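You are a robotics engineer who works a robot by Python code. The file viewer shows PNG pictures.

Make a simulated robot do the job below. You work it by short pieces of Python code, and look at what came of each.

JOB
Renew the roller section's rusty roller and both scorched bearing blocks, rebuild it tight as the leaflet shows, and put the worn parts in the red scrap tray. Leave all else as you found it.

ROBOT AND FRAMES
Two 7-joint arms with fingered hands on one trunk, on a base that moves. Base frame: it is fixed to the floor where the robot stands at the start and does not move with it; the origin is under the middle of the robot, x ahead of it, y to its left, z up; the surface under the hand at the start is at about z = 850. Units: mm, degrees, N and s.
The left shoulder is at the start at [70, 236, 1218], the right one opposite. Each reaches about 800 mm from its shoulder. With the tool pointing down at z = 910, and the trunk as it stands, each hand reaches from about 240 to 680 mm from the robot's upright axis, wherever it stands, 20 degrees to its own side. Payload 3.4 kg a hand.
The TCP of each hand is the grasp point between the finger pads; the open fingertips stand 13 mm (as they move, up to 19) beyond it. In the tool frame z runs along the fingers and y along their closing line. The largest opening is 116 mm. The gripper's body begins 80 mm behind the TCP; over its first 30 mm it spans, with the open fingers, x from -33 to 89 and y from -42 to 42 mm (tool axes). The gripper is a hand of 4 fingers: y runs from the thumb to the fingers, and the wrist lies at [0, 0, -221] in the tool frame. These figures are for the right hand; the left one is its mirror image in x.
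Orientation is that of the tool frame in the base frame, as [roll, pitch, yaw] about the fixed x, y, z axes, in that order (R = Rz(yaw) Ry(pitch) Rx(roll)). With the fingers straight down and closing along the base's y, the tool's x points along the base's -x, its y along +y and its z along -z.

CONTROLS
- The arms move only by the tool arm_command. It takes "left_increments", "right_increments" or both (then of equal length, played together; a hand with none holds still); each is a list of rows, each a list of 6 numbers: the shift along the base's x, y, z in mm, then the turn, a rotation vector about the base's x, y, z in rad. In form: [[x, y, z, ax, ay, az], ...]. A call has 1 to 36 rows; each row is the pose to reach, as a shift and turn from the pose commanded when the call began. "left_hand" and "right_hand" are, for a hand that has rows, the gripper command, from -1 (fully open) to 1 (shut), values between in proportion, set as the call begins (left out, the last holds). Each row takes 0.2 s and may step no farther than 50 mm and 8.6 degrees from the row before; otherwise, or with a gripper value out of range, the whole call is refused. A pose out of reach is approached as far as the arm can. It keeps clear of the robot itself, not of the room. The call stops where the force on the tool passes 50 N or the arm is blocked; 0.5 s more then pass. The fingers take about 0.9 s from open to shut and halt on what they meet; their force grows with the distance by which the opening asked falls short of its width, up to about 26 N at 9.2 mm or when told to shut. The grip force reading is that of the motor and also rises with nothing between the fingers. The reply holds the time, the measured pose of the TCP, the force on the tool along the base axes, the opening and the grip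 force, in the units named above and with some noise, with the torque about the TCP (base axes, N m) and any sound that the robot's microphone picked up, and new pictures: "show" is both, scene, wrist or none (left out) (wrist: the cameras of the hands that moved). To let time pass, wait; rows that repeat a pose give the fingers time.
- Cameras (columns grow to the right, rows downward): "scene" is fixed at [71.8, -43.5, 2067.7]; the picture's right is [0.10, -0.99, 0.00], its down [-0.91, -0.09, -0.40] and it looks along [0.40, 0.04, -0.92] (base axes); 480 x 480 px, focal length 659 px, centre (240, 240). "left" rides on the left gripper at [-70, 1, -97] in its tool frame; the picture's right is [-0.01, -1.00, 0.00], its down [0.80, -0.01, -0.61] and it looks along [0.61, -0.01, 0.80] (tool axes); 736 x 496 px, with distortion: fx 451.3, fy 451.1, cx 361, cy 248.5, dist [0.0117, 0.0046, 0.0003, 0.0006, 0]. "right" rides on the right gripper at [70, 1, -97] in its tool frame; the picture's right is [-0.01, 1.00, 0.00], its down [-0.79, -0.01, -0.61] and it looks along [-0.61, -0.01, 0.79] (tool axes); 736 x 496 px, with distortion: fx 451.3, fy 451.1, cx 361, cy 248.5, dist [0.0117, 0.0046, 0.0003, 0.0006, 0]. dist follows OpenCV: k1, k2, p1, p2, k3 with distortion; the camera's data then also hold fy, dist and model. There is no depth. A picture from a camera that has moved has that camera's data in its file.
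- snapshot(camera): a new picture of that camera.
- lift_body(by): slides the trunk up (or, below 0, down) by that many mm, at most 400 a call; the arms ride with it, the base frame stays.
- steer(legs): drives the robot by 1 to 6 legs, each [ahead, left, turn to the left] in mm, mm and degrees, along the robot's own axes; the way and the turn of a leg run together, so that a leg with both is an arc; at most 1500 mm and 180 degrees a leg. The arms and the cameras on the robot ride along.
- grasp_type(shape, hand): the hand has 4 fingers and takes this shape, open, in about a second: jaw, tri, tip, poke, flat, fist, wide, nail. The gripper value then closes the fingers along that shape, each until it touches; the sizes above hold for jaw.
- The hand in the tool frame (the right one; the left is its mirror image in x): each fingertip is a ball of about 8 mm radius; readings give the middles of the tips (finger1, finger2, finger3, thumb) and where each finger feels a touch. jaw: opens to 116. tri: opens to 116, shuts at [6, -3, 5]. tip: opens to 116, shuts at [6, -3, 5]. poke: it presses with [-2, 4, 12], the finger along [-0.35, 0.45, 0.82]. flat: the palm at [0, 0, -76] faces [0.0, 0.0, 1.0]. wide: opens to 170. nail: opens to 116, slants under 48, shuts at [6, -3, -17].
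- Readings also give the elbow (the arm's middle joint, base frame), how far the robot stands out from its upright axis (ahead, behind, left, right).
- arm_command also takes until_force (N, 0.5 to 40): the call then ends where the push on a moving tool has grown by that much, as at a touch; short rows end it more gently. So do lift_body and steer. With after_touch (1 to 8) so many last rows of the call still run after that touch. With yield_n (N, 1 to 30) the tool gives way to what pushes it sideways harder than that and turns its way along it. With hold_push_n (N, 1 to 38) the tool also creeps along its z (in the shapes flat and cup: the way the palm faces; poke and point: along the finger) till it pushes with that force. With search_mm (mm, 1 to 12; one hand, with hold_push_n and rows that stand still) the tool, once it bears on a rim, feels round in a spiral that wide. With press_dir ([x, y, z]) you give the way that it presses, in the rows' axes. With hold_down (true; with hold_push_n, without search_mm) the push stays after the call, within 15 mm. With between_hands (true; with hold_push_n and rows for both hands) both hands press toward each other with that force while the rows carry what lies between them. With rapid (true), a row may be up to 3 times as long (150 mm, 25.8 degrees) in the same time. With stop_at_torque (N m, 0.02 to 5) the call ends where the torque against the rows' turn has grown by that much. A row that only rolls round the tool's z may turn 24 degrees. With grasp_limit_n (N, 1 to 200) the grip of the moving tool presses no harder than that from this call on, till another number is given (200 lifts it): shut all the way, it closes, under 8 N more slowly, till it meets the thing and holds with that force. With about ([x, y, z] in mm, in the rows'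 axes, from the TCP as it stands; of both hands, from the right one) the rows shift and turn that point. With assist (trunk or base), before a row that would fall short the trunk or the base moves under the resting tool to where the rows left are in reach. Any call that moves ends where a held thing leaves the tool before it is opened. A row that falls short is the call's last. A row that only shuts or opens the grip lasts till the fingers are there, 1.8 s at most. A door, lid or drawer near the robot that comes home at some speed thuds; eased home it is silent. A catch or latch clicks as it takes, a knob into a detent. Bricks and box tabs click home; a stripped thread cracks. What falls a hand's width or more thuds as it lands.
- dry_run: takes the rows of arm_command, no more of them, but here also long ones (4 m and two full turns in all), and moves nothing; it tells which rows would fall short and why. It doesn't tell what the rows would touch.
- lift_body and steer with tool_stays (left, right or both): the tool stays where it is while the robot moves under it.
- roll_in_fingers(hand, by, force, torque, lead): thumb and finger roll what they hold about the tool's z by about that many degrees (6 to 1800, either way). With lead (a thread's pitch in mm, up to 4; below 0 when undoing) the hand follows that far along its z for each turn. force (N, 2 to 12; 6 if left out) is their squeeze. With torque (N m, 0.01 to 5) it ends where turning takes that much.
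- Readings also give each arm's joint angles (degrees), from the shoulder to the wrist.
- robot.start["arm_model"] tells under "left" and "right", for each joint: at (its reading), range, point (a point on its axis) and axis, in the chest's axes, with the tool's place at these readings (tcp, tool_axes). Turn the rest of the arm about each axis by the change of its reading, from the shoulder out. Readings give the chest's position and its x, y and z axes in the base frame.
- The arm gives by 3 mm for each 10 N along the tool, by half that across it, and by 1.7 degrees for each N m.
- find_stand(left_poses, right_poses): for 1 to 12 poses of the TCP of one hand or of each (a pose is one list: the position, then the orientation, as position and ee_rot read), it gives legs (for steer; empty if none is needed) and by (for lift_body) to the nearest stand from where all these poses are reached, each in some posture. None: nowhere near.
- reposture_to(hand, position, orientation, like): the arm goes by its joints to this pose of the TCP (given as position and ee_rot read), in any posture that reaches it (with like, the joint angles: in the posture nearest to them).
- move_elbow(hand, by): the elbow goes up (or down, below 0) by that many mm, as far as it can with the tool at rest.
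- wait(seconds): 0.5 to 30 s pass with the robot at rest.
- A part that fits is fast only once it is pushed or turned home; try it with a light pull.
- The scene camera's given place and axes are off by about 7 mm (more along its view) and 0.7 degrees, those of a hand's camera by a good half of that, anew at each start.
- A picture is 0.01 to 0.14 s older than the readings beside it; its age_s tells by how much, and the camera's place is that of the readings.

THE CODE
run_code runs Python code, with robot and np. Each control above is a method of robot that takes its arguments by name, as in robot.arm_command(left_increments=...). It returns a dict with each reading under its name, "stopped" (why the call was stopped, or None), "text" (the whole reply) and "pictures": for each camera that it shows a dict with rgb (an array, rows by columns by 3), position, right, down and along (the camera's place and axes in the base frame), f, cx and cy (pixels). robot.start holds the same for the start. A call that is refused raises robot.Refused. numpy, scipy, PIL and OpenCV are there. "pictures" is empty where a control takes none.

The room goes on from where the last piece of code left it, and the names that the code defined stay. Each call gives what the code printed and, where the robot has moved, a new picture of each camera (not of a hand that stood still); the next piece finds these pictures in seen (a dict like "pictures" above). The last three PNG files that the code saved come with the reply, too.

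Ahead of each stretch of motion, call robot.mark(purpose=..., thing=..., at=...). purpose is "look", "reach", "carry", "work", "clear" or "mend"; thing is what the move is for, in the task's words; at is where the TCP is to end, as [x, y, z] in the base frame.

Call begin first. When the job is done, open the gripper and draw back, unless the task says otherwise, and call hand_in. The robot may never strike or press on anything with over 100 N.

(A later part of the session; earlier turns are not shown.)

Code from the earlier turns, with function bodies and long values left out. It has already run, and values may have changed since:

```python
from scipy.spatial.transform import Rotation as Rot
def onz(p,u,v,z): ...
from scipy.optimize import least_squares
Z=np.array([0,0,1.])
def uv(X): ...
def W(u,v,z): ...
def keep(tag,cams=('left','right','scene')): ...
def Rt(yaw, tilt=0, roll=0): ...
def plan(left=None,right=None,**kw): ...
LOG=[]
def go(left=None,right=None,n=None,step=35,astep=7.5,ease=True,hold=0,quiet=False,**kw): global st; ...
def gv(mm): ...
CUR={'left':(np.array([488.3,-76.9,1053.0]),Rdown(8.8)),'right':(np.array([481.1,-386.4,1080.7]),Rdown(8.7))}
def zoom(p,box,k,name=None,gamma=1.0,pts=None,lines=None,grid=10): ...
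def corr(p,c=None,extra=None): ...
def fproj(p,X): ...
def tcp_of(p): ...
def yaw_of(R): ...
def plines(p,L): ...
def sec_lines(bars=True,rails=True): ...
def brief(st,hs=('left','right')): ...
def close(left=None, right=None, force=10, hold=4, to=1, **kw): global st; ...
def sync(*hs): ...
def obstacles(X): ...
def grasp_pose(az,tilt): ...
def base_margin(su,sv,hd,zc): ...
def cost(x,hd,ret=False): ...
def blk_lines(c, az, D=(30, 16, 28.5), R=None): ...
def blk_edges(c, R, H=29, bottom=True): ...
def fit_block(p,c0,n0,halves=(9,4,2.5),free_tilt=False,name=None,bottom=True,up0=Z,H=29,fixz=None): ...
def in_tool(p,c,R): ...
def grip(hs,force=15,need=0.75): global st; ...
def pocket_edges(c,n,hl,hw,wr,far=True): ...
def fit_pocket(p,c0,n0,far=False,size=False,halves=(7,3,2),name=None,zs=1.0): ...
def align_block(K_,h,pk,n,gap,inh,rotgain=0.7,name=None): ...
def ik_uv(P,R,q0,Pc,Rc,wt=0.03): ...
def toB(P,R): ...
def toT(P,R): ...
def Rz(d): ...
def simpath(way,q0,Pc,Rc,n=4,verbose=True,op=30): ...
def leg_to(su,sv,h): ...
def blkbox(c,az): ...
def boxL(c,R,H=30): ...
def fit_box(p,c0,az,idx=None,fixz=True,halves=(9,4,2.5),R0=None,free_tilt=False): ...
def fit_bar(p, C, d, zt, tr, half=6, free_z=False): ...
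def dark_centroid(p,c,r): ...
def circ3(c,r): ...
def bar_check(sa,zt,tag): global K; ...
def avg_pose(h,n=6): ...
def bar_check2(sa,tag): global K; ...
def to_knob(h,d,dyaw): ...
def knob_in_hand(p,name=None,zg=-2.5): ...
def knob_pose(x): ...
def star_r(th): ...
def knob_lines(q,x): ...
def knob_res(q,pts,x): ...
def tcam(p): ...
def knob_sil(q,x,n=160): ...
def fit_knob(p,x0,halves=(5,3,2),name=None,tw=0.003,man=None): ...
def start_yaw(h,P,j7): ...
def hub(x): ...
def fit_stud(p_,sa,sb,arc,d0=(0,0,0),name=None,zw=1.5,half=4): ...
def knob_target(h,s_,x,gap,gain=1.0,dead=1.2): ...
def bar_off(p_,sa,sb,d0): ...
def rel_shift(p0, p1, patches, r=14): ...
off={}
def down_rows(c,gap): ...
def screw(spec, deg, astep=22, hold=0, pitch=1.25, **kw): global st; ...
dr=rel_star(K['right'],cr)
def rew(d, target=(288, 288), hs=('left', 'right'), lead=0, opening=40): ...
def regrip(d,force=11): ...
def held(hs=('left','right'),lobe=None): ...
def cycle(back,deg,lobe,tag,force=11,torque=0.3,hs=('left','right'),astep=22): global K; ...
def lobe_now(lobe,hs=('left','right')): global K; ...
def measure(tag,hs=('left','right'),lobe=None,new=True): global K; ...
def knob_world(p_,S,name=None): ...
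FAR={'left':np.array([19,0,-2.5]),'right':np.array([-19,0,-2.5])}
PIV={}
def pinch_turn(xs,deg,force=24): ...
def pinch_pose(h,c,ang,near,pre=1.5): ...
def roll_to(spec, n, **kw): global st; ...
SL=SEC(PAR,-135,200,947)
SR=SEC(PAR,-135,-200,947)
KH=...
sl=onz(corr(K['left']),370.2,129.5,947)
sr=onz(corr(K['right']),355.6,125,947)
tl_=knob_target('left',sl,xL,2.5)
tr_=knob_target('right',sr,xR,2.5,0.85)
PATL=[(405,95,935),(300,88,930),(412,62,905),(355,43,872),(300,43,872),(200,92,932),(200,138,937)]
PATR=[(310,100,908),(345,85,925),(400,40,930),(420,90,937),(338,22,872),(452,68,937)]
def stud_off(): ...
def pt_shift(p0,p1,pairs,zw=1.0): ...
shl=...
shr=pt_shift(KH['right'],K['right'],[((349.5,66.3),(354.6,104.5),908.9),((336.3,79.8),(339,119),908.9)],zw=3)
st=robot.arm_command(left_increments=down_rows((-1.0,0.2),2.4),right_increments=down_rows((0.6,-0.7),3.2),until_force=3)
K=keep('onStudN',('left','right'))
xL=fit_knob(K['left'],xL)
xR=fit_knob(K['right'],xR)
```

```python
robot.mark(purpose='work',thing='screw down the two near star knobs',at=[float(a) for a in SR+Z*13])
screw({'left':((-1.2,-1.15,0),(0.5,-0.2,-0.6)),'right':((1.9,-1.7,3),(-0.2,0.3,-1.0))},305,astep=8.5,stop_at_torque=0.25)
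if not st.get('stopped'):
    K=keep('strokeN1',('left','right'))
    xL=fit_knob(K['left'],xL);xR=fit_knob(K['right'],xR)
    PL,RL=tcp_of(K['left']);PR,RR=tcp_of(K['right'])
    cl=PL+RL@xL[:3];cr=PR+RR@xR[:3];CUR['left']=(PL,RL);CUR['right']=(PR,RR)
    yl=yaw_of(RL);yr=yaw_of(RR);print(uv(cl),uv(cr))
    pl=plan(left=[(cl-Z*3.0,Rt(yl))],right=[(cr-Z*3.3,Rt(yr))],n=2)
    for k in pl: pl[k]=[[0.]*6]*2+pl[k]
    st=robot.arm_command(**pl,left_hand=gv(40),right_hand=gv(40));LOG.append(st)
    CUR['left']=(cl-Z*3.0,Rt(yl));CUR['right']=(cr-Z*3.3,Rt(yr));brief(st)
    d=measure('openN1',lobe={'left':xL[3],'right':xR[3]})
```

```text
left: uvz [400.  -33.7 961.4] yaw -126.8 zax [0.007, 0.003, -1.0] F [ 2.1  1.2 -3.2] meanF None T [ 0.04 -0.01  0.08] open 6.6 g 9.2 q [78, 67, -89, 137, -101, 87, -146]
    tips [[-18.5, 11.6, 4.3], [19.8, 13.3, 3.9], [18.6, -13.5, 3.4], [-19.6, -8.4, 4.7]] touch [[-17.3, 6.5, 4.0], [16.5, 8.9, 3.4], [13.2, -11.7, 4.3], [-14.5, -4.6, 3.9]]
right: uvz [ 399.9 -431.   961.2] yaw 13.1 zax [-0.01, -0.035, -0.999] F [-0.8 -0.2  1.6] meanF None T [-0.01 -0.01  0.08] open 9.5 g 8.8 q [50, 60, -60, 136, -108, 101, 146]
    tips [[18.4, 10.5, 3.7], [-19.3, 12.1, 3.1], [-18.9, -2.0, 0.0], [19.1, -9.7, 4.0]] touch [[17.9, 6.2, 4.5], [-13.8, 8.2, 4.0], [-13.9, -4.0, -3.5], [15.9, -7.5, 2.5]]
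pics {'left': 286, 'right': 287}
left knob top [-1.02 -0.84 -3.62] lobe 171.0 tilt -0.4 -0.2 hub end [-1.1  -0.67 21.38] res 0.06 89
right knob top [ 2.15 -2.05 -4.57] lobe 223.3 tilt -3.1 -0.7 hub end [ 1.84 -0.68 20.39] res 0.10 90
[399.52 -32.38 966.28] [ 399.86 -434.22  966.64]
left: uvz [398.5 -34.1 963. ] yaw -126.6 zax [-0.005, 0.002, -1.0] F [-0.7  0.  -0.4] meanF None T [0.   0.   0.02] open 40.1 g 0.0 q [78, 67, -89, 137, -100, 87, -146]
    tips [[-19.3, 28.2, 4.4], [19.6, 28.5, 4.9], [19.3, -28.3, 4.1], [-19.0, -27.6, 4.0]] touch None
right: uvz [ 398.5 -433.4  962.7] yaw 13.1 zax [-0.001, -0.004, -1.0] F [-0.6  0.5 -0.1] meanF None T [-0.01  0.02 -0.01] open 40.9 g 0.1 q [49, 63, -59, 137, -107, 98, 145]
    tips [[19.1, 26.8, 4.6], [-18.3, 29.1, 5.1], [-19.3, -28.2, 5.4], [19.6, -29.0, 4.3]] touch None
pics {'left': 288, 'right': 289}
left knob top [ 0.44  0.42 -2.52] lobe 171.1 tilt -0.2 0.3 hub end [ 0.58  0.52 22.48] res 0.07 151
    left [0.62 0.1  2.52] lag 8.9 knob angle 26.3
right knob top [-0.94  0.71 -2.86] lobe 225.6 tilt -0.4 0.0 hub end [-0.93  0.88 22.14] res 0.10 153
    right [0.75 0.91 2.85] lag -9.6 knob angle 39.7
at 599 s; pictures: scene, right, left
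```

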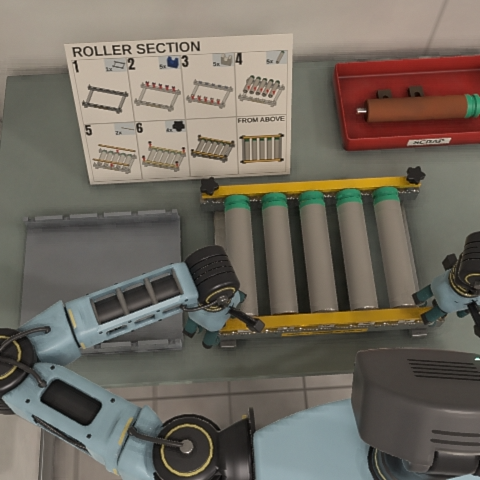

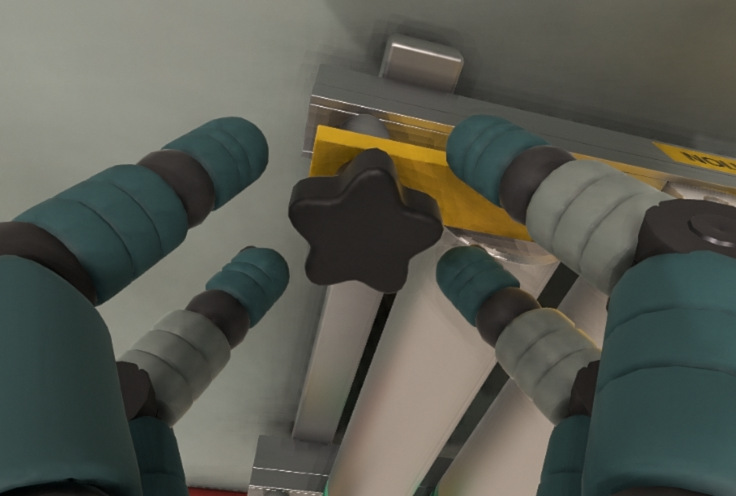

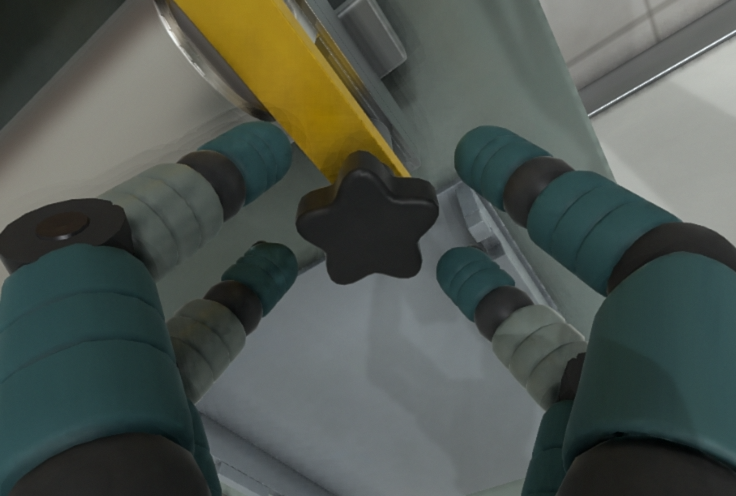

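```python
HS=('left','right')
KT={'left':304.0,'right':306.6};KA={'left':26.3,'right':39.7};LOBE={'left':180,'right':216};LAST={h:0 for h in HS}
def track(d):
    for h in d:
        a=(yaw_of(tcp_of(K[h])[1])+180-d[h][2][3])%72;dlt=(KA[h]-a-LAST[h]+36)%72-36+LAST[h];KT[h]+=dlt;KA[h]=a;LAST[h]=0
    print('knob totals',{h:round(KT[h]) for h in KT})
def cycle(back,deg,tag,d=None,force=11,torque=0.3,astep=23.2):
    global K
    lead=0
    if d is None:
        d=held(HS,{h:LOBE[h]-2 for h in HS});lead=2
        d={h:(np.array([d[h][0][0]*.5,d[h][0][1]*.5,d[h][0][2]]),d[h][1]) for h in HS}
    rew(d,target=[back[h] for h in HS],lead=lead)
    for h in HS:
        if back[h]%72: LOBE[h]=396-LOBE[h]
    d=measure('rew'+tag,HS,LOBE);track(d)
    if not all(np.hypot(*d[h][0][:2])<3 and abs(d[h][0][2]-2.8)<3 and abs(d[h][1])<7 for h in d): print('CHECK');return False
    if not regrip(d,force): print('GRIP?');return False
    screw({h:((0,0,0),(0,0,0)) for h in HS},deg,stop_at_torque=torque,astep=astep)
    K=keep('stroke'+tag,HS)
    for h in HS: LAST[h]=deg[h]
    return not st.get('stopped')
ok=cycle({'left':288,'right':288},{'left':310,'right':296},'N2',d=d)
if ok: ok=cycle({'left':324,'right':324},{'left':324,'right':324},'N3')
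print(ok)
```

```text
left: uvz [399.2 -34.7 962.5] yaw 170.4 zax [-0.006, 0.005, -1.0] F [-0.7  0.   0.5] meanF None T [ 0.01 -0.   -0.02] open 40.1 g 0.1 q [73, 66, -83, 137, -100, 89, 150]
    tips [[-19.3, 28.2, 4.4], [19.6, 28.5, 4.9], [19.3, -28.3, 4.1], [-19.0, -27.6, 4.0]] touch None
right: uvz [ 398.  -432.8  962.3] yaw -68.3 zax [-0.004, 0.0, -1.0] F [1.  0.8 0.7] meanF None T [-0.01  0.03  0.  ] open 40.9 g 0.1 q [62, 65, -72, 137, -103, 93, -132]
    tips [[19.1, 26.8, 4.6], [-18.3, 29.1, 5.1], [-19.3, -28.2, 5.4], [19.6, -29.0, 4.3]] touch None
pics {'left': 290, 'right': 291}
left knob top [-0.24 -0.54 -3.23] lobe 180.0 tilt -0.1 0.3 hub end [-0.09 -0.49 21.77] res 0.10 146
    left [-0.12  0.57  3.23] lag 0.0 knob angle 26.4
right knob top [-0.44 -0.12 -3.59] lobe 216.2 tilt 0.0 -0.1 hub end [-0.48 -0.13 21.41] res 0.09 153
    right [ 0.06 -0.44  3.59] lag -0.2 knob angle 39.6
knob totals {'left': 304, 'right': 307}
left: uvz [399.2 -34.9 962.7] yaw 170.2 zax [-0.008, 0.005, -1.0] F [ 0.5 -0.6  0.5] meanF [ 0.4 -0.2  0.1] T [ 0.02  0.03 -0.02] open 10.8 g 8.5 q [73, 66, -83, 137, -100, 89, 150]
    tips [[-18.7, 10.6, 5.4], [18.6, 18.3, 5.1], [19.0, -19.2, 4.4], [-18.4, -12.2, 4.8]] touch [[-15.4, 4.9, 5.8], [14.5, 13.1, 4.8], [14.2, -13.2, 4.7], [-16.2, -5.8, 5.1]]
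right: uvz [ 398.7 -433.9  962.1] yaw -68.4 zax [-0.003, -0.001, -1.0] F [-1.2 -0.8 -0.2] meanF [-0.  -0.  -0.1] T [-0.02  0.01 -0.03] open 8.5 g 8.0 q [62, 66, -72, 137, -103, 93, -132]
    tips [[19.4, 12.0, 4.3], [-18.9, 19.0, 5.2], [-19.3, -16.2, 4.7], [19.2, -9.7, 4.8]] touch [[15.0, 7.2, 5.5], [-14.3, 14.0, 5.0], [-15.0, -10.7, 5.4], [16.3, -3.9, 5.1]]
left: uvz [399.8 -33.9 962.5] yaw 170.2 zax [-0.008, 0.005, -1.0] F [ 1.1 -0.3  0.1] meanF [ 0.2 -0.4 -0.3] T [-0.01 -0.02  0.  ] open 12.4 g 9.5 q [73, 66, -83, 137, -101, 89, 150]
    tips [[-19.0, 11.0, 4.3], [19.0, 15.2, 4.3], [19.3, -17.1, 4.1], [-18.6, -11.0, 3.9]] touch [[-15.9, 4.6, 3.7], [14.4, 11.2, 3.7], [15.4, -12.0, 4.1], [-16.9, -5.7, 4.1]]
right: uvz [ 398.9 -434.1  961.6] yaw -68.4 zax [-0.003, -0.001, -1.0] F [-0.8 -1.2 -0.8] meanF [-0.8 -0.6  0.1] T [-0.02 -0.02 -0.01] open 9.1 g 7.5 q [62, 66, -72, 137, -103, 93, -132]
    tips [[19.1, 11.4, 3.9], [-19.1, 16.6, 3.7], [-20.3, -14.7, 4.7], [18.8, -9.5, 3.2]] touch [[15.9, 6.2, 3.9], [-14.4, 14.2, 3.7], [-14.2, -11.4, 4.4], [16.7, -4.1, 3.9]]
left: uvz [399.1 -33.5 961.5] yaw -139.7 zax [-0.006, 0.002, -1.0] F [ 1.5 -1.8  0.4] meanF None T [-0.   -0.02  0.04] open 11.3 g 11.2 q [78, 67, -88, 137, -100, 87, -159]
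    tips [[-19.0, 11.0, 4.3], [19.0, 15.2, 4.3], [19.2, -16.2, 3.9], [-18.6, -11.0, 3.9]] touch [[-15.9, 4.8, 3.7], [13.8, 11.0, 4.0], [15.0, -11.7, 4.1], [-17.4, -6.5, 3.9]]
right: uvz [ 399.6 -434.6  960.4] yaw -5.1 zax [-0.001, -0.009, -1.0] F [ 3.5 -2.2  0.2] meanF None T [-0.05 -0.04  0.03] open 8.7 g 11.5 q [48, 63, -58, 138, -107, 99, 164]
    tips [[18.6, 9.7, 4.2], [-18.3, 16.3, 3.8], [-18.7, -13.6, 5.5], [18.5, -9.9, 3.6]] touch [[15.7, 6.1, 3.7], [-14.2, 12.8, 4.1], [-15.5, -10.3, 3.7], [16.8, -4.8, 3.7]]
pics {'left': 292, 'right': 293}
left knob top [-0.47 -0.72 -3.46] lobe 179.4 tilt -0.5 0.5 hub end [-0.23 -0.49 21.54] res 0.04 80
right knob top [ 0.26  0.88 -3.01] lobe 212.8 tilt -0.6 0.3 hub end [ 0.39  1.12 21.98] res 0.07 84
left: uvz [398.4 -32.8 962.5] yaw -175.0 zax [-0.007, 0.003, -1.0] F [-0.1 -0.2 -0.5] meanF None T [0.   0.02 0.  ] open 39.8 g 0.0 q [71, 66, -81, 137, -101, 90, 165]
    tips [[-19.4, 28.5, 5.2], [19.0, 28.1, 4.8], [19.7, -28.1, 3.8], [-18.8, -27.6, 4.5]] touch None
right: uvz [ 398.8 -435.1  962.6] yaw -37.4 zax [0.0, -0.002, -1.0] F [ 0.6 -0.2  0.1] meanF None T [ 0.04  0.01 -0.01] open 40.6 g 0.1 q [62, 66, -72, 137, -103, 93, -163]
    tips [[19.4, 28.0, 3.8], [-19.2, 29.0, 5.0], [-19.2, -28.6, 3.9], [19.3, -27.8, 5.2]] touch None
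pics {'left': 294, 'right': 295}
left knob top [ 0.43  0.16 -1.93] lobe 215.5 tilt 0.1 -0.1 hub end [ 0.38  0.13 23.07] res 0.11 155
    left [ 0.45 -0.13  1.93] lag 0.5 knob angle 5.5
right knob top [ 0.13  1.02 -3.08] lobe 180.5 tilt -0.3 0.8 hub end [ 0.47  1.16 21.92] res 0.10 155
    right [0.52 0.9  3.08] lag -0.5 knob angle 34.1
knob totals {'left': 613, 'right': 600}
left: uvz [397.8 -33.9 962.2] yaw -175.0 zax [-0.007, 0.003, -1.0] F [-0.7  0.1  0.6] meanF [-0.8  0.1  0.3] T [0.   0.   0.02] open 16.3 g 0.0 q [71, 66, -81, 137, -101, 90, 165]
    tips [[-19.6, 17.2, 5.0], [18.7, 13.4, 5.2], [18.7, -13.0, 5.4], [-18.1, -18.4, 5.2]] touch [[-12.9, 13.6, 5.2], None, [16.5, -4.8, 4.6], [-14.0, -12.7, 4.8]]
right: uvz [ 398.6 -433.   962.3] yaw -37.8 zax [0.001, -0.001, -1.0] F [-0.3 -0.6 -0.5] meanF [-0.   0.1  0. ] T [-0.01 -0.03  0.04] open 15.4 g 1.3 q [62, 65, -72, 137, -103, 93, -162]
    tips [[19.3, 18.0, 4.9], [-19.2, 10.9, 5.1], [-18.4, -12.6, 4.8], [20.4, -19.0, 4.7]] touch [[13.5, 11.0, 5.4], [-13.8, 6.7, 5.4], [-13.7, -8.6, 5.5], [13.9, -13.2, 5.9]]
left: uvz [398.3 -33.7 961.6] yaw -175.0 zax [-0.009, 0.001, -1.0] F [-1.1  0.2 -0.3] meanF [-1.1  0.2  0.1] T [0.01 0.02 0.01] open 14.8 g 9.3 q [71, 66, -81, 137, -101, 90, 165]
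    tips [[-18.9, 16.1, 4.0], [19.3, 10.8, 4.1], [18.6, -9.8, 5.4], [-17.9, -16.2, 4.2]] touch [[-13.9, 11.9, 5.2], [16.2, 5.5, 4.1], [16.8, -4.4, 5.1], [-15.2, -11.8, 3.1]]
right: uvz [ 398.5 -431.7  959.9] yaw -38.0 zax [-0.002, -0.003, -1.0] F [-0.1  1.4 -0.2] meanF [0.1 0.5 0.3] T [ 0.03  0.02 -0.05] open 14.1 g 7.7 q [62, 65, -72, 137, -103, 93, -162]
    tips [[19.1, 14.0, 4.0], [-19.9, 8.7, 5.3], [-18.3, -11.4, 4.4], [19.0, -14.8, 3.4]] touch [[14.4, 9.7, 4.2], [-16.8, 4.5, 4.9], [-16.2, -7.4, 4.3], [14.7, -13.0, 4.0]]
left: uvz [399.3 -34.4 959.7] yaw -138.4 zax [-0.005, -0.005, -1.0] F [ 1.6  1.2 -0.7] meanF None T [ 0.02 -0.02  0.04] open 14.5 g 11.1 q [78, 67, -89, 137, -100, 86, -158]
    tips [[-18.9, 16.1, 4.0], [18.7, 10.6, 4.2], [18.1, -9.4, 3.9], [-19.6, -15.2, 4.3]] touch [[-14.9, 11.9, 4.4], [16.1, 6.1, 3.5], [16.4, -6.1, 3.0], [-15.3, -12.0, 3.2]]
right: uvz [ 398.1 -431.9  960.7] yaw -1.9 zax [0.002, -0.007, -1.0] F [-6.1 -0.1  0.1] meanF None T [-0.02 -0.03  0.02] open 14.9 g 11.3 q [48, 62, -57, 137, -107, 100, 160]
    tips [[19.9, 13.7, 2.7], [-19.9, 8.7, 5.3], [-18.5, -11.5, 4.4], [19.2, -13.1, 3.2]] touch [[13.8, 10.0, 3.1], [-17.4, 5.1, 5.7], [-16.2, -7.4, 4.0], [13.3, -12.0, 2.3]]
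pics {'left': 296, 'right': 297}
True
at 620 s; pictures: scene, right, left
```

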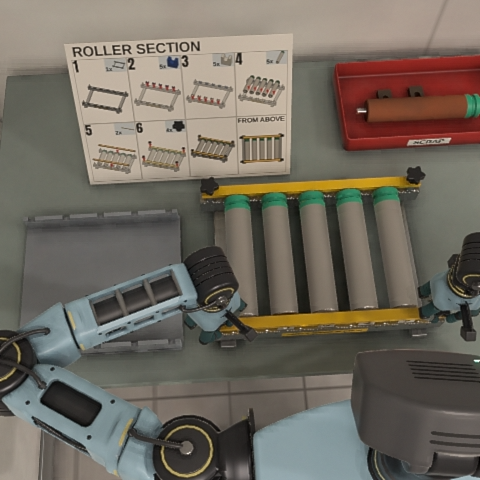

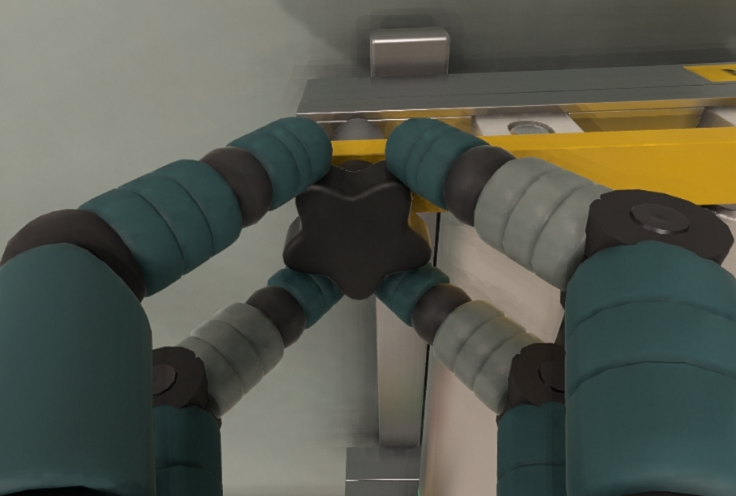

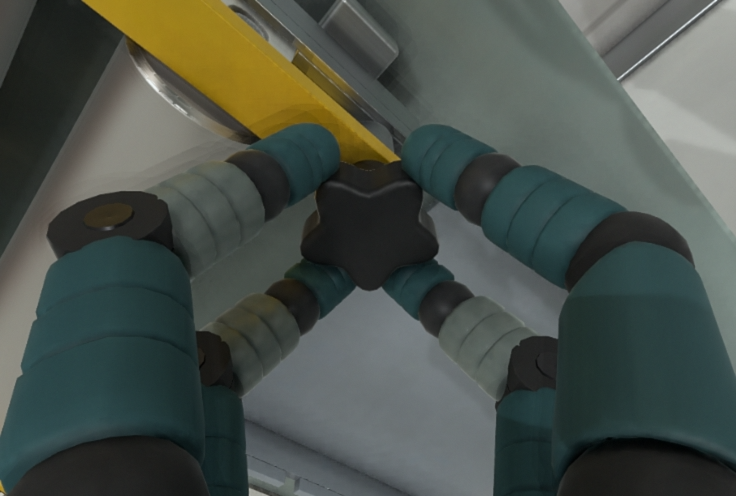

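```python
robot.mark(purpose='work',thing='near knobs of the roller section: screw down',at=[float(x) for x in CUR['right'][0]])
ok=cycle({'left':324,'right':324},{'left':324,'right':324},'N4');print(ok,KT,LAST,LOBE)
```

```text
left knob top [-0.23  0.32 -3.88] lobe 214.3 tilt -0.1 0.2 hub end [-0.15  0.36 21.12] res 0.11 120
right knob top [ 2.35 -0.61 -6.94] lobe 176.8 tilt -0.7 -2.9 hub end [ 1.1  -0.32 18.03] res 0.15 83
left: uvz [399.3 -32.5 960.1] yaw -172.7 zax [-0.004, 0.003, -1.0] F [-0.5  0.9  0.3] meanF None T [ 0.01  0.02 -0.01] open 41.2 g 0.1 q [66, 66, -76, 137, -103, 91, 167]
    tips [[-19.8, 27.7, 3.9], [18.9, 27.7, 4.9], [19.7, -28.4, 5.1], [-18.8, -29.1, 4.3]] touch None
right: uvz [ 399.4 -431.9  964.4] yaw -34.5 zax [-0.001, -0.004, -1.0] F [0.3 0.6 0.1] meanF None T [-0.04  0.01 -0.02] open 40.4 g 0.1 q [62, 65, -71, 137, -103, 94, -166]
    tips [[18.5, 28.2, 3.6], [-19.8, 28.1, 4.1], [-19.6, -28.6, 4.3], [17.9, -28.1, 4.8]] touch None
pics {'left': 298, 'right': 299}
left knob top [-0.49  0.42 -2.56] lobe 179.8 tilt 0.1 -0.1 hub end [-0.53  0.36 22.44] res 0.11 157
    left [-0.43 -0.48  2.56] lag 0.2 knob angle 43.4
right knob top [-0.63 -0.38  1.07] lobe 217.4 tilt -0.1 0.0 hub end [-0.63 -0.34 26.07] res 0.10 157
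    right [ 0.31 -0.67 -1.07] lag -1.4 knob angle 0.1
knob totals {'left': 935, 'right': 922}
CHECK
False {'left': np.float64(934.9187018554062), 'right': np.float64(922.1658344243824)} {'left': 0, 'right': 0} {'left': 180, 'right': 216}
at 625 s; pictures: scene, right, left
```

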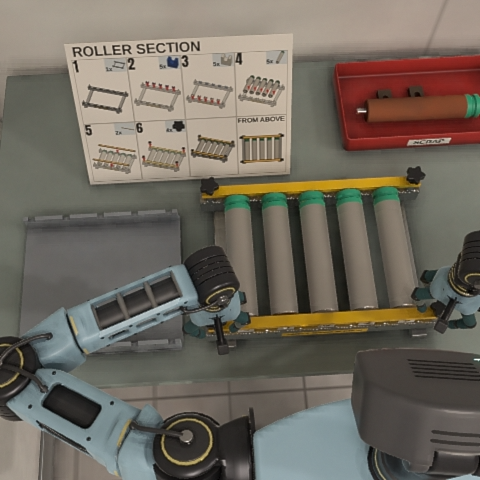

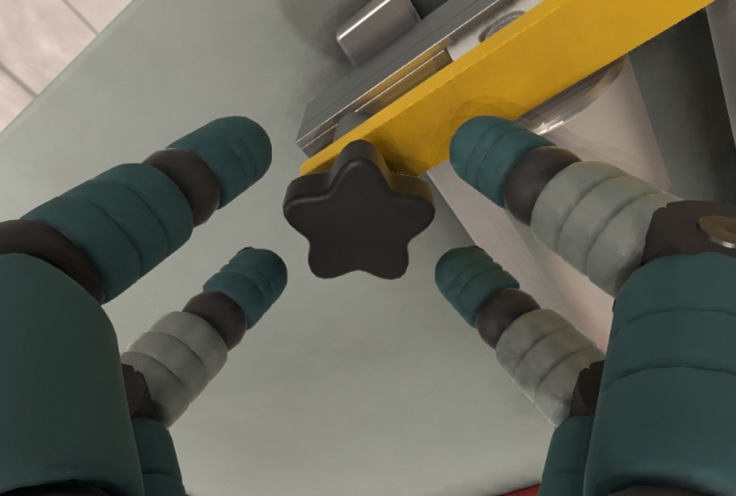

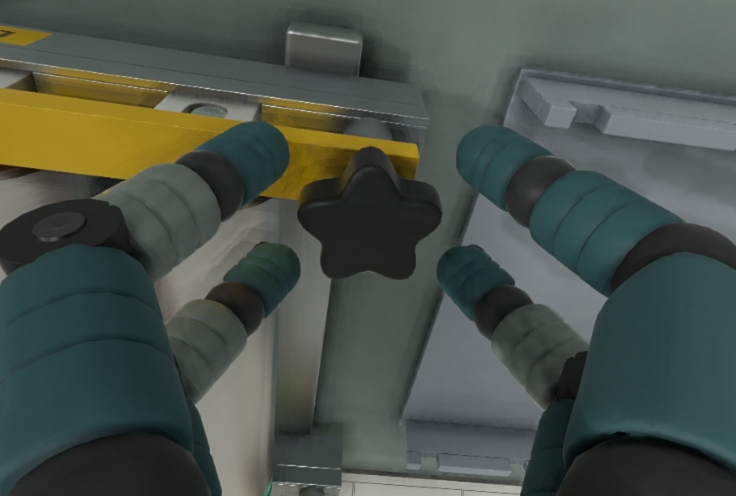

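```python
d=measure('x',HS,LOBE,new=False)
kw={h:(d[h][0][0],d[h][0][1],float(d[h][0][2]-2.8)*.9,d[h][1]) for h in d}
print(kw)
close(**kw,force=11,hold=4)
if grip(list(d),force=11,need=0.5):
    screw({h:((0,0,0),(0,0,0)) for h in HS},{'left':324,'right':324},stop_at_torque=0.3,astep=23.2)
    K=keep('strokeN4',HS)
    for h in HS: LAST[h]=324
    print(st.get('stopped'))
    print(held(HS,{h:LOBE[h]-2 for h in HS}))
else: print('GRIP?')
```

```text
left knob top [-0.49  0.42 -2.56] lobe 179.8 tilt 0.1 -0.1 hub end [-0.53  0.36 22.44] res 0.11 157
    left [-0.43 -0.48  2.56] lag 0.2 knob angle 43.4
right knob top [-0.63 -0.38  1.07] lobe 217.4 tilt -0.1 0.0 hub end [-0.63 -0.34 26.07] res 0.10 157
    right [ 0.31 -0.67 -1.07] lag -1.4 knob angle 0.1
{'left': (np.float64(-0.431971528285606), np.float64(-0.4785256121190311), -0.21767175788498272, np.float64(0.16520648708137742)), 'right': (np.float64(0.3124287501415608), np.float64(-0.6721608908988972), -3.478763626653112, np.float64(-1.4440324804990041))}
left: uvz [398.5 -33.5 960.7] yaw -173.0 zax [-0.004, 0.003, -1.0] F [1.2 1.3 0.9] meanF [-0.   0.4  0.2] T [0.02 0.01 0.  ] open 8.0 g 6.0 q [66, 66, -76, 137, -103, 92, 167]
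    tips [[-19.2, 9.7, 5.1], [19.4, 18.9, 5.5], [19.1, -20.5, 5.1], [-19.2, -10.8, 6.2]] touch [[-16.6, 3.8, 4.7], None, [14.7, -12.1, 5.2], [-15.3, -4.6, 5.8]]
right: uvz [ 398.2 -433.1  960.7] yaw -36.1 zax [-0.003, -0.004, -1.0] F [-0.7 -0.9  0.1] meanF [ 0.  -0.2  0.1] T [0.   0.02 0.03] open 11.9 g 0.1 q [61, 65, -71, 137, -104, 94, -164]
    tips [[19.1, 13.3, 4.1], [-19.0, 19.1, 5.3], [-18.1, -18.7, 4.7], [19.2, -11.1, 5.1]] touch [None, None, None, [14.7, -5.2, 4.2]]
left: uvz [399.5 -32.8 960.2] yaw -172.9 zax [-0.004, 0.003, -1.0] F [-0.3  0.2  0.3] meanF [-0.2  0.5  0.2] T [-0.   -0.02  0.01] open 10.6 g 7.7 q [66, 66, -76, 137, -103, 91, 167]
    tips [[-18.3, 9.7, 3.8], [19.4, 16.7, 3.8], [18.9, -16.8, 5.5], [-18.6, -9.8, 5.1]] touch [[-16.3, 5.4, 4.4], [15.6, 11.3, 4.6], [14.2, -13.4, 5.0], [-15.7, -4.8, 3.8]]
right: uvz [ 398.4 -432.9  960.2] yaw -36.1 zax [-0.002, -0.005, -1.0] F [-1.1 -0.8  0.8] meanF [-0.2 -0.3  0.1] T [-0.01  0.01  0.01] open 10.8 g 7.9 q [61, 65, -71, 137, -104, 93, -164]
    tips [[19.4, 10.9, 4.2], [-18.7, 16.8, 3.5], [-18.7, -17.0, 3.5], [19.0, -9.4, 3.7]] touch [[16.8, 5.6, 4.4], [-15.6, 11.9, 4.3], [-15.3, -12.4, 3.7], [16.8, -5.3, 3.4]]
left: uvz [398.9 -33.9 959.1] yaw -136.7 zax [-0.005, 0.0, -1.0] F [-2.2  0.9  0.4] meanF None T [0.05 0.04 0.05] open 9.9 g 7.7 q [78, 67, -88, 137, -100, 87, -156]
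    tips [[-18.3, 9.7, 3.8], [18.3, 16.6, 4.2], [17.9, -17.1, 4.8], [-18.8, -9.6, 3.8]] touch [[-16.0, 4.3, 3.5], [15.8, 11.1, 3.9], [14.3, -13.8, 3.8], [-16.4, -3.4, 4.5]]
right: uvz [ 398.7 -432.7  959.3] yaw -0.4 zax [-0.0, -0.005, -1.0] F [ 3.4 -3.6  0.2] meanF None T [-0.04 -0.    0.02] open 11.4 g 10.7 q [48, 62, -57, 137, -107, 99, 159]
    tips [[18.9, 10.2, 3.5], [-18.9, 16.0, 3.2], [-19.2, -16.2, 3.8], [19.0, -9.4, 3.7]] touch [[18.2, 4.6, 3.7], [-15.9, 11.5, 3.1], [-13.6, -13.4, 4.0], [16.4, -4.8, 3.9]]
pics {'left': 300, 'right': 301}
None
left knob top [ 0.62 -0.36 -2.89] lobe 178.4 tilt 0.3 0.3 hub end [ 0.77 -0.51 22.11] res 0.04 77
right knob top [-0.21 -0.04 -2.47] lobe 216.4 tilt -0.2 0.1 hub end [-0.17  0.06 22.53] res 0.06 86
{'left': (array([0.22, 0.69, 2.89]), np.float64(1.5900469502751662)), 'right': (array([ 0.21, -0.02,  2.47]), np.float64(-0.3826118585646441))}
at 631 s; pictures: scene, right, left
```

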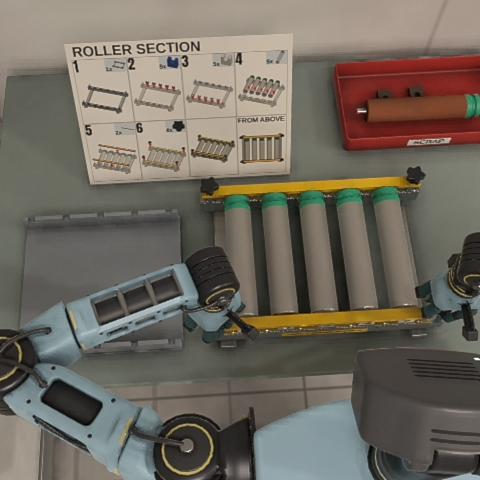

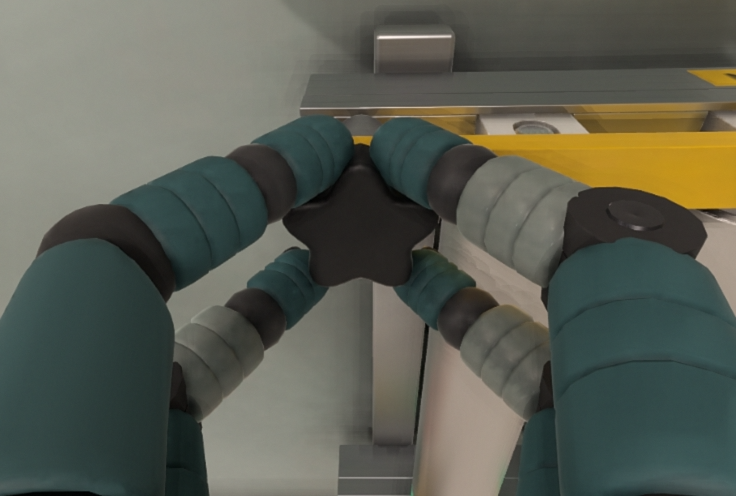

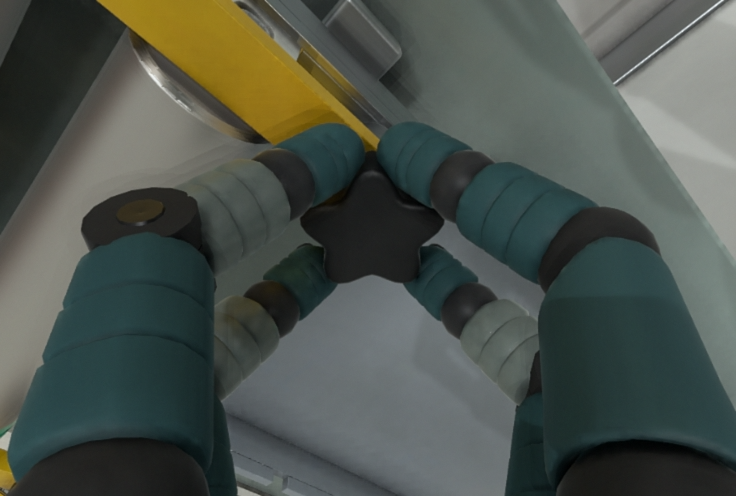

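```python
robot.mark(purpose='work',thing='near knobs of the roller section: screw down to the seat',at=[float(x) for x in CUR['right'][0]])
ok=cycle({'left':288,'right':288},{'left':176,'right':186},'N5',force=12);print(ok,KT,LAST,LOBE)
if ok:
    screw({h:((0,0,0),(0,0,0)) for h in HS},{'left':60,'right':60},astep=8.61,stop_at_torque=0.3,hold=2)
    for h in HS: LAST[h]+=60
    d=lobe_now({h:LOBE[h]-2 for h in HS});print(st.get('stopped'))
```

```text
left knob top [ 0.62 -0.36 -2.89] lobe 178.4 tilt 0.3 0.3 hub end [ 0.77 -0.51 22.11] res 0.04 77
right knob top [-0.21 -0.04 -2.47] lobe 216.4 tilt -0.2 0.1 hub end [-0.17  0.06 22.53] res 0.06 86
left: uvz [398.7 -33.8 959.5] yaw 152.8 zax [-0.004, 0.004, -1.0] F [ 0.3 -0.   0.3] meanF None T [-0.    0.04  0.  ] open 40.7 g 0.1 q [68, 66, -78, 137, -102, 91, 133]
    tips [[-19.2, 27.5, 4.3], [18.8, 29.1, 4.5], [18.8, -28.5, 5.5], [-19.3, -28.0, 4.2]] touch None
right: uvz [ 399.1 -433.3  961.6] yaw -72.8 zax [-0.001, -0.002, -1.0] F [0.3 0.5 0. ] meanF None T [0.03 0.06 0.02] open 41.0 g 0.0 q [60, 65, -70, 137, -104, 94, -128]
    tips [[18.2, 27.8, 5.2], [-19.3, 28.3, 4.8], [-18.8, -28.3, 3.4], [19.2, -28.3, 3.7]] touch None
pics {'left': 302, 'right': 303}
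left knob top [-0.3  -0.68 -2.74] lobe 180.9 tilt -0.2 0.5 hub end [-0.09 -0.6  22.26] res 0.12 155
    left [0.05 0.73 2.74] lag -0.9 knob angle 7.9
right knob top [-0.88  1.06 -1.12] lobe 216.2 tilt -0.1 0.1 hub end [-0.85  1.1  23.88] res 0.07 155
    right [ 1.28 -0.52  1.12] lag -0.2 knob angle 35.1
knob totals {'left': 1258, 'right': 1247}
left: uvz [399.2 -32.4 959.7] yaw 151.8 zax [-0.004, 0.004, -1.0] F [0.7 0.7 0.2] meanF [0.2 0.4 0.2] T [-0.01 -0.02 -0.06] open 10.4 g 7.2 q [68, 66, -78, 137, -102, 91, 132]
    tips [[-18.5, 11.6, 4.4], [18.9, 20.2, 3.0], [18.9, -17.6, 4.7], [-19.0, -11.5, 5.3]] touch [[-14.9, 5.1, 5.1], None, [14.5, -12.7, 5.3], [-18.1, -4.3, 4.6]]
right: uvz [ 400.  -433.1  959.4] yaw -72.6 zax [-0.004, -0.003, -1.0] F [-0.2 -0.3  0.7] meanF [ 0.2 -0.1  0. ] T [ 0.01 -0.    0.  ] open 11.9 g 8.6 q [60, 65, -70, 137, -104, 94, -128]
    tips [[18.5, 12.0, 4.9], [-19.0, 17.6, 3.6], [-18.7, -19.4, 4.7], [18.2, -12.8, 5.5]] touch [[15.7, 4.5, 5.2], [-13.1, 11.8, 3.9], None, [16.6, -6.5, 4.9]]
left: uvz [398.4 -32.1 958.9] yaw 151.8 zax [-0.004, 0.004, -1.0] F [-0.1 -0.9 -0.6] meanF [-0.3  0.  -0.1] T [0.   0.01 0.05] open 11.4 g 8.9 q [68, 66, -78, 137, -102, 91, 132]
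    tips [[-18.8, 10.4, 4.4], [19.0, 16.5, 3.9], [18.2, -16.1, 4.1], [-18.6, -10.2, 3.9]] touch [[-15.7, 5.0, 3.6], [15.2, 13.3, 4.2], [16.3, -11.1, 3.6], [-17.1, -3.6, 3.9]]
right: uvz [ 400.5 -434.5  958.9] yaw -72.6 zax [-0.004, -0.005, -1.0] F [ 0.9 -0.6 -0.2] meanF [ 0.7 -0.6  0. ] T [-0.01 -0.02  0.02] open 13.3 g 8.2 q [60, 65, -70, 137, -104, 94, -128]
    tips [[18.6, 10.4, 3.7], [-19.1, 14.9, 4.1], [-19.0, -16.1, 4.5], [19.0, -11.8, 3.6]] touch [[16.7, 5.5, 4.3], [-13.7, 10.3, 4.5], [-15.0, -12.8, 4.4], [16.9, -5.9, 3.5]]
left: uvz [398.7 -32.4 958.5] yaw -24.2 zax [-0.001, -0.003, -1.0] F [ 0.7 -4.5  0.3] meanF None T [0.   0.02 0.05] open 11.5 g 12.0 q [72, 67, -83, 137, -101, 89, -44]
    tips [[-19.0, 9.3, 3.9], [19.0, 16.1, 3.8], [18.2, -16.1, 4.1], [-18.6, -10.2, 3.9]] touch [[-16.6, 4.5, 4.6], [14.6, 12.1, 3.9], [15.5, -12.4, 4.1], [-17.2, -5.3, 4.1]]
right: uvz [ 398.5 -433.9  958.2] yaw 101.1 zax [-0.001, 0.003, -1.0] F [-1.6  3.1  0.3] meanF None T [ 0.02 -0.    0.06] open 13.4 g 11.7 q [52, 64, -62, 137, -106, 96, 57]
    tips [[18.7, 9.2, 4.5], [-19.1, 14.9, 4.1], [-19.0, -16.1, 4.5], [18.8, -11.1, 2.7]] touch [[16.2, 4.6, 4.2], [-14.5, 11.0, 4.2], [-14.5, -12.1, 3.8], [16.6, -6.6, 2.4]]
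pics {'left': 304, 'right': 305}
True {'left': np.float64(1258.3943434553685), 'right': np.float64(1247.1515276581936)} {'left': 176, 'right': 186} {'left': 180, 'right': 216}
left: uvz [398.8 -34.3 958.4] yaw -84.0 zax [-0.001, -0.005, -1.0] F [ 0.8 -0.3 -0.3] meanF [ 2.1 -1.2 -0.3] T [0.   0.01 0.1 ] open 10.4 g 12.4 q [74, 67, -85, 137, -101, 88, -104]
    tips [[-19.5, 10.0, 4.5], [19.0, 16.1, 3.8], [18.2, -16.1, 4.1], [-18.9, -8.5, 3.1]] touch [[-16.0, 5.9, 5.1], [14.9, 11.9, 4.2], [14.6, -13.0, 4.8], [-18.4, -3.6, 2.1]]
right: uvz [ 399.5 -431.5  958. ] yaw 41.8 zax [0.003, 0.002, -1.0] F [0.  2.7 0.7] meanF [-0.4  2.2 -0.4] T [0.04 0.02 0.15] open 12.8 g 11.9 q [48, 63, -58, 137, -107, 98, 116]
    tips [[18.7, 9.2, 4.5], [-18.4, 15.8, 3.9], [-19.3, -15.2, 3.4], [18.1, -11.8, 3.6]] touch [[15.6, 4.9, 3.6], [-15.3, 11.3, 4.4], [-15.5, -11.0, 3.7], [17.6, -7.1, 4.6]]
pics {'left': 306, 'right': 307}
left knob top [-0.47  0.05 -2.95] lobe 176.3 tilt -0.6 0.2 hub end [-0.38  0.3  22.05] res 0.06 83
right knob top [ 1.11 -0.22 -3.57] lobe 211.6 tilt -0.1 0.2 hub end [ 1.22 -0.16 21.43] res 0.07 88
>> left hand yaw -84.0 lag 3.7 knob angle -80.3 Tz 0.10
>> right hand yaw 41.8 lag 4.4 knob angle 46.2 Tz 0.15
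None
at 643 s; pictures: scene, right, left
```

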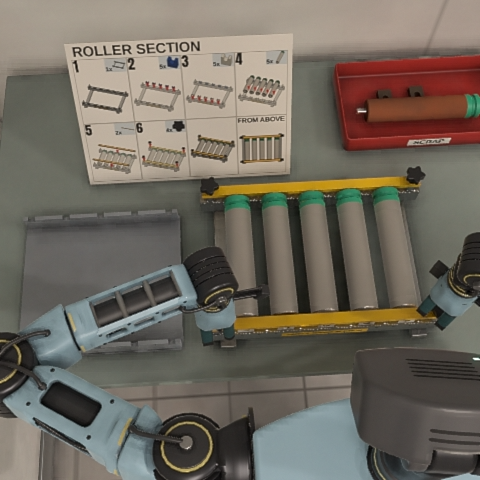

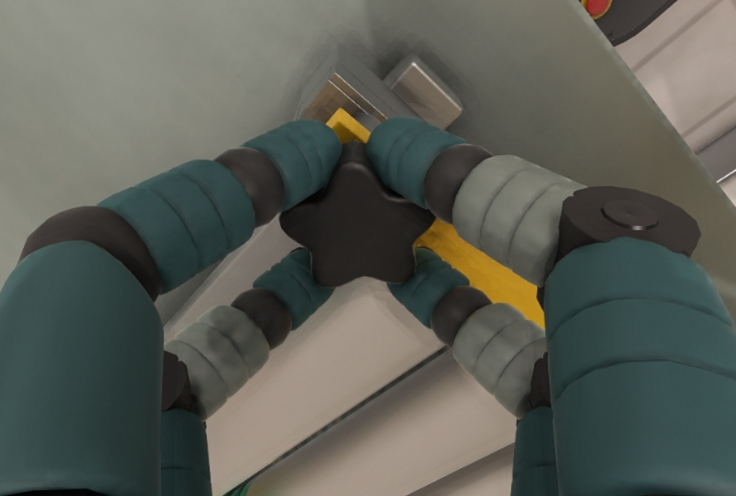

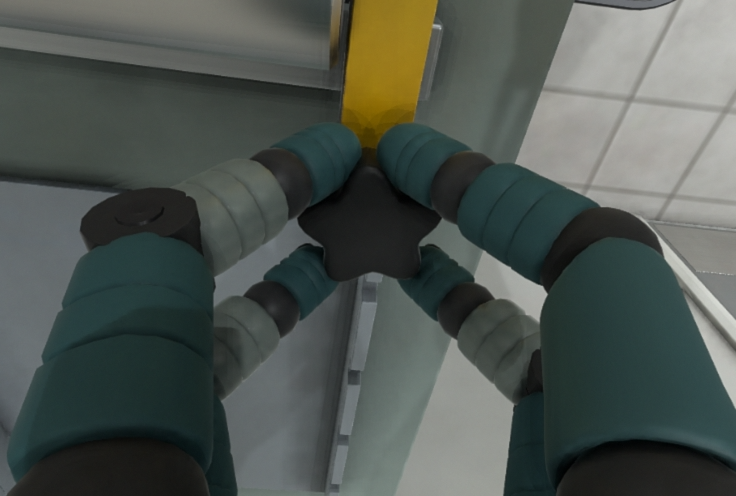

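```python
robot.mark(purpose='work',thing='near knobs of the roller section: tighten',at=[float(x) for x in CUR['right'][0]])
screw({h:((0,0,0),(0,0,0)) for h in HS},{'left':32,'right':28},astep=5.6,stop_at_torque=0.3,hold=2)
LAST['left']+=32;LAST['right']+=28
d=lobe_now({h:LOBE[h]-8 for h in HS});print(st.get('stopped'),st.get('text')[-300:])
```

```text
left: uvz [401.5 -33.2 957.6] yaw -115.6 zax [-0.008, -0.004, -1.0] F [ 4.  -0.6  0.4] meanF [ 3.5  0.2 -0.2] T [-0.03 -0.04  0.28] open 10.1 g 11.9 q [75, 67, -86, 137, -101, 87, -136]
    tips [[-19.0, 11.8, 4.3], [19.2, 12.7, 3.1], [18.9, -13.5, 4.8], [-18.5, -8.2, 3.1]] touch [[-16.5, 6.6, 5.2], [16.3, 7.9, 3.2], [14.2, -12.5, 4.4], [-16.0, -6.0, 1.0]]
right: uvz [ 400.9 -434.4  957.5] yaw 13.5 zax [-0.004, -0.006, -1.0] F [ 3.1 -2.5  0.1] meanF [ 2.3 -3.2 -0.4] T [-0.06  0.08  0.25] open 12.5 g 12.4 q [46, 62, -57, 137, -108, 99, 144]
    tips [[18.9, 9.0, 2.8], [-18.5, 4.0, 0.6], [-19.5, -11.5, 3.3], [19.1, -12.4, 2.2]] touch [[15.6, 9.1, 4.2], [-13.9, 5.7, -3.0], [-14.8, -8.0, 3.7], [15.9, -6.5, 3.1]]
pics {'left': 308, 'right': 309}
left knob top [-1.13 -1.02 -3.61] lobe 166.5 tilt -0.3 0.1 hub end [-1.09 -0.87 21.39] res 0.09 97
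right knob top [ 1.82  1.77 -4.47] lobe 204.0 tilt 1.7 0.1 hub end [ 1.85  1.02 20.52] res 0.13 99
>> left hand yaw -115.7 lag 13.5 knob angle -102.2 Tz 0.28
>> right hand yaw 13.6 lag 12.0 knob angle 25.7 Tz 0.25
None rn about the tool's z of: [30.0, -320.0]
trunk travel left (down, up): [-737.0, 203.0]
robot x, y, heading: [100.0, -222.2, 8.6]
stands out: [395.0, 263.0, 536.0, 536.0]
chest position: [106.5, -221.4, 1234.6]
chest axes: [[0.9888, 0.1493, -0.0034], [-0.1493, 0.9888, 0.0006], [0.0035, -0.0001, 1.0]]
at 645 s; pictures: scene, right, left
```

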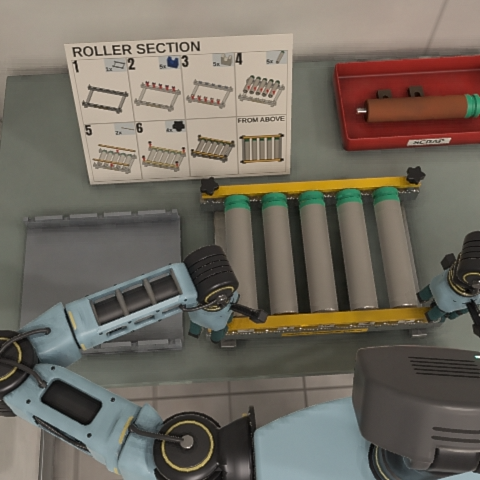

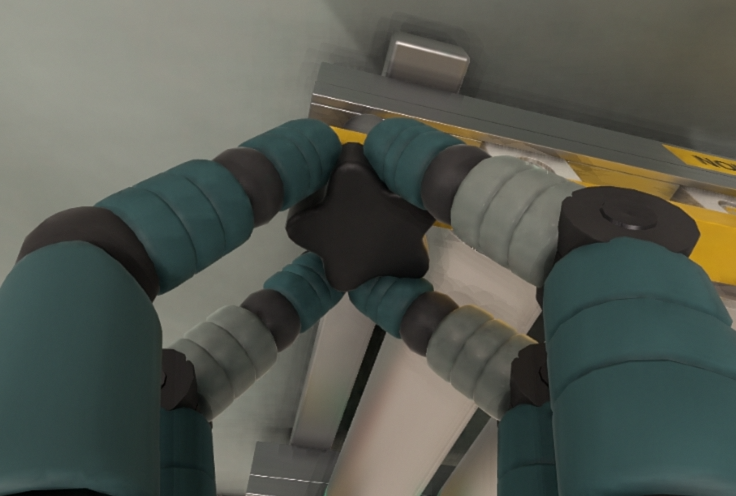

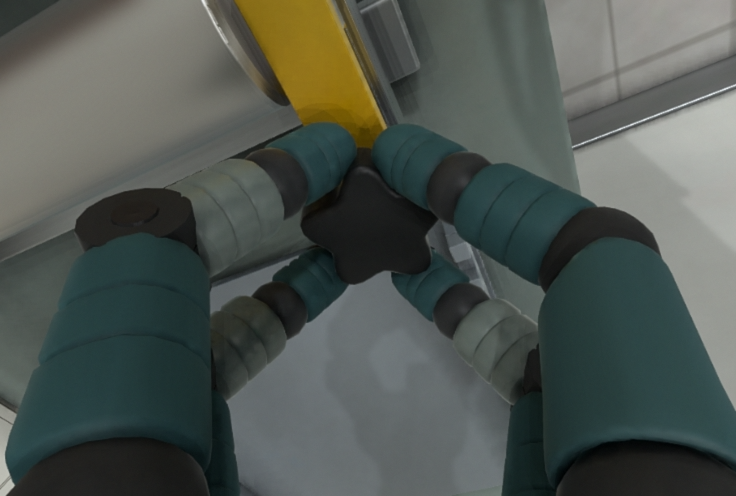

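```python
KC={'left':W(398.9,-33.1,961.6),'right':W(400.2,-433.8,961.8)}
KANG={'left':41.8,'right':61.6}
for h,ys in (('left',(-30,-60,-80)),('right',(70,100,130))):
    for y in ys:
        P,R,ty=pinch_pose(h,KC[h],KANG[h],y,pre=4)
        c=KC[h];Q=Rot.from_rotvec(-Z*np.radians(42)).as_matrix();P2=c+Q@(P-c)
        sh=np.array(st['chest position']) if 'chest position' in st else None
        print(h,y,'yaw',round(yaw_of(R),1),'ty',ty,uv(P).round(1),uv(P2).round(1))
print([k for k in st.keys()])
```

```text
left -30 yaw -44.2 ty 1 [414.3 -44.6 959.1] [402.7 -51.9 959.1]
left -60 yaw -44.2 ty 1 [414.3 -44.6 959.1] [402.7 -51.9 959.1]
left -80 yaw -80.2 ty -1 [399.7 -52.2 959.1] [386.7 -47.8 959.1]
right 70 yaw 83.6 ty -1 [ 400.6 -453.   959.3] [ 387.7 -448.3  959.3]
right 100 yaw 83.6 ty -1 [ 400.6 -453.   959.3] [ 387.7 -448.3  959.3]
right 130 yaw 119.6 ty 1 [ 407.4 -451.6  959.3] [ 393.7 -451.8  959.3]
['stopped', 'text', 'time_s', 'left_position', 'left_ee_rot', 'left_wrist_force', 'left_mean force', 'left_torque', 'left_opening', 'left_grasp_force', 'left_shape', 'left_fingertips', 'left_touch', 'left_joint angles', 'left_elbow', 'right_position', 'right_ee_rot', 'right_wrist_force', 'right_mean force', 'right_torque', 'right_opening', 'right_grasp_force', 'right_shape', 'right_fingertips', 'right_touch', 'right_joint angles', 'right_elbow', "left joints allow a turn about the tool's z of", "right joints allow a turn about the tool's z of", 'trunk travel left (down, up)', 'robot x, y, heading', 'stands out', 'chest position', 'chest axes', 'pictures']
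at 645 s; pictures: none, as the robot has not moved
```

```python
tg={};TY={}
for h,y in (('left',-44),('right',84)):
    P,R,ty=pinch_pose(h,KC[h],KANG[h],y,pre=4);TY[h]=ty
    PIV[h]=FAR[h]+[0,-ty*2.5,0]
    P0,R0=CUR[h]
    Rm=Rot.from_rotvec(0.5*Rot.from_matrix(R@R0.T).as_rotvec()).as_matrix()@R0
    Pm=KC[h]-Rm@(PIV[h]*[.5,.5,1])+Z*7
    tg[h]=[(Pm,Rm),(P,R)]
pl=plan(tg['left'],tg['right'],step=35,astep=8.2,ease=True)
for k in pl: pl[k]=[[0.]*6]*3+pl[k]
print(len(pl['left_increments']))
dr=robot.dry_run(**pl);print(dr['text'][:400])
if 'short' not in dr['text'] or 'No row' in dr['text'] or 'no row' in dr['text']:
    robot.mark(purpose='reach',thing='near knobs of the roller section: firmer pinch for the last turn',at=[float(x) for x in tg['right'][-1][0]])
    st=robot.arm_command(**pl,left_hand=gv(50),right_hand=gv(50));LOG.append(st)
    for h in HS: CUR[h]=tg[h][-1]
    brief(st,list(HS))
    K=keep('pinchN',HS);XS={}
    for h in HS:
        yaw=yaw_of(tcp_of(K[h])[1])
        XS[h]=fit_knob(K[h],[*PIV[h],180+yaw-KANG[h],0,0],tw=0.3,halves=(8,4,2))
        P,R=tcp_of(K[h]);print(h,'top',uv(P+R@XS[h][:3]).round(1),'angle',(yaw+180-XS[h][3])%72,'PIV',PIV[h])
```

```text
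Traceback (most recent call last):
  File "code197", line 3, in <module>
    P,R,ty=pinch_pose(h,KC[h],KANG[h],y,pre=4);TY[h]=ty
           ~~~~~~~~~~^^^^^^^^^^^^^^^^^^^^^^^^^
  File "code179", line 3, in pinch_pose
    R=Rt(y);tipy=1 if abs(((ang-(y-pre+90))+36)%72-36)<18 else -1
  File "code11", line 10, in Rt
    return Rot.from_rotvec(-V*np.radians(tilt)).as_matrix()@Rot.from_rotvec(U*np.radians(roll)).as_matrix()@Rdown(TH+yaw)
                                                                                                            ~~~~~^^^^^^^^
  File "code7", line 23, in Rdown
    def Rdown(yaw): return Rm([180,0,180+yaw])   # yaw 0: tool x=-X, y=+Y
                           ~~^^^^^^^^^^^^^^^^^
TypeError: 'numpy.ndarray' object is not callable
at 645 s; pictures: none, as the robot has not moved
```

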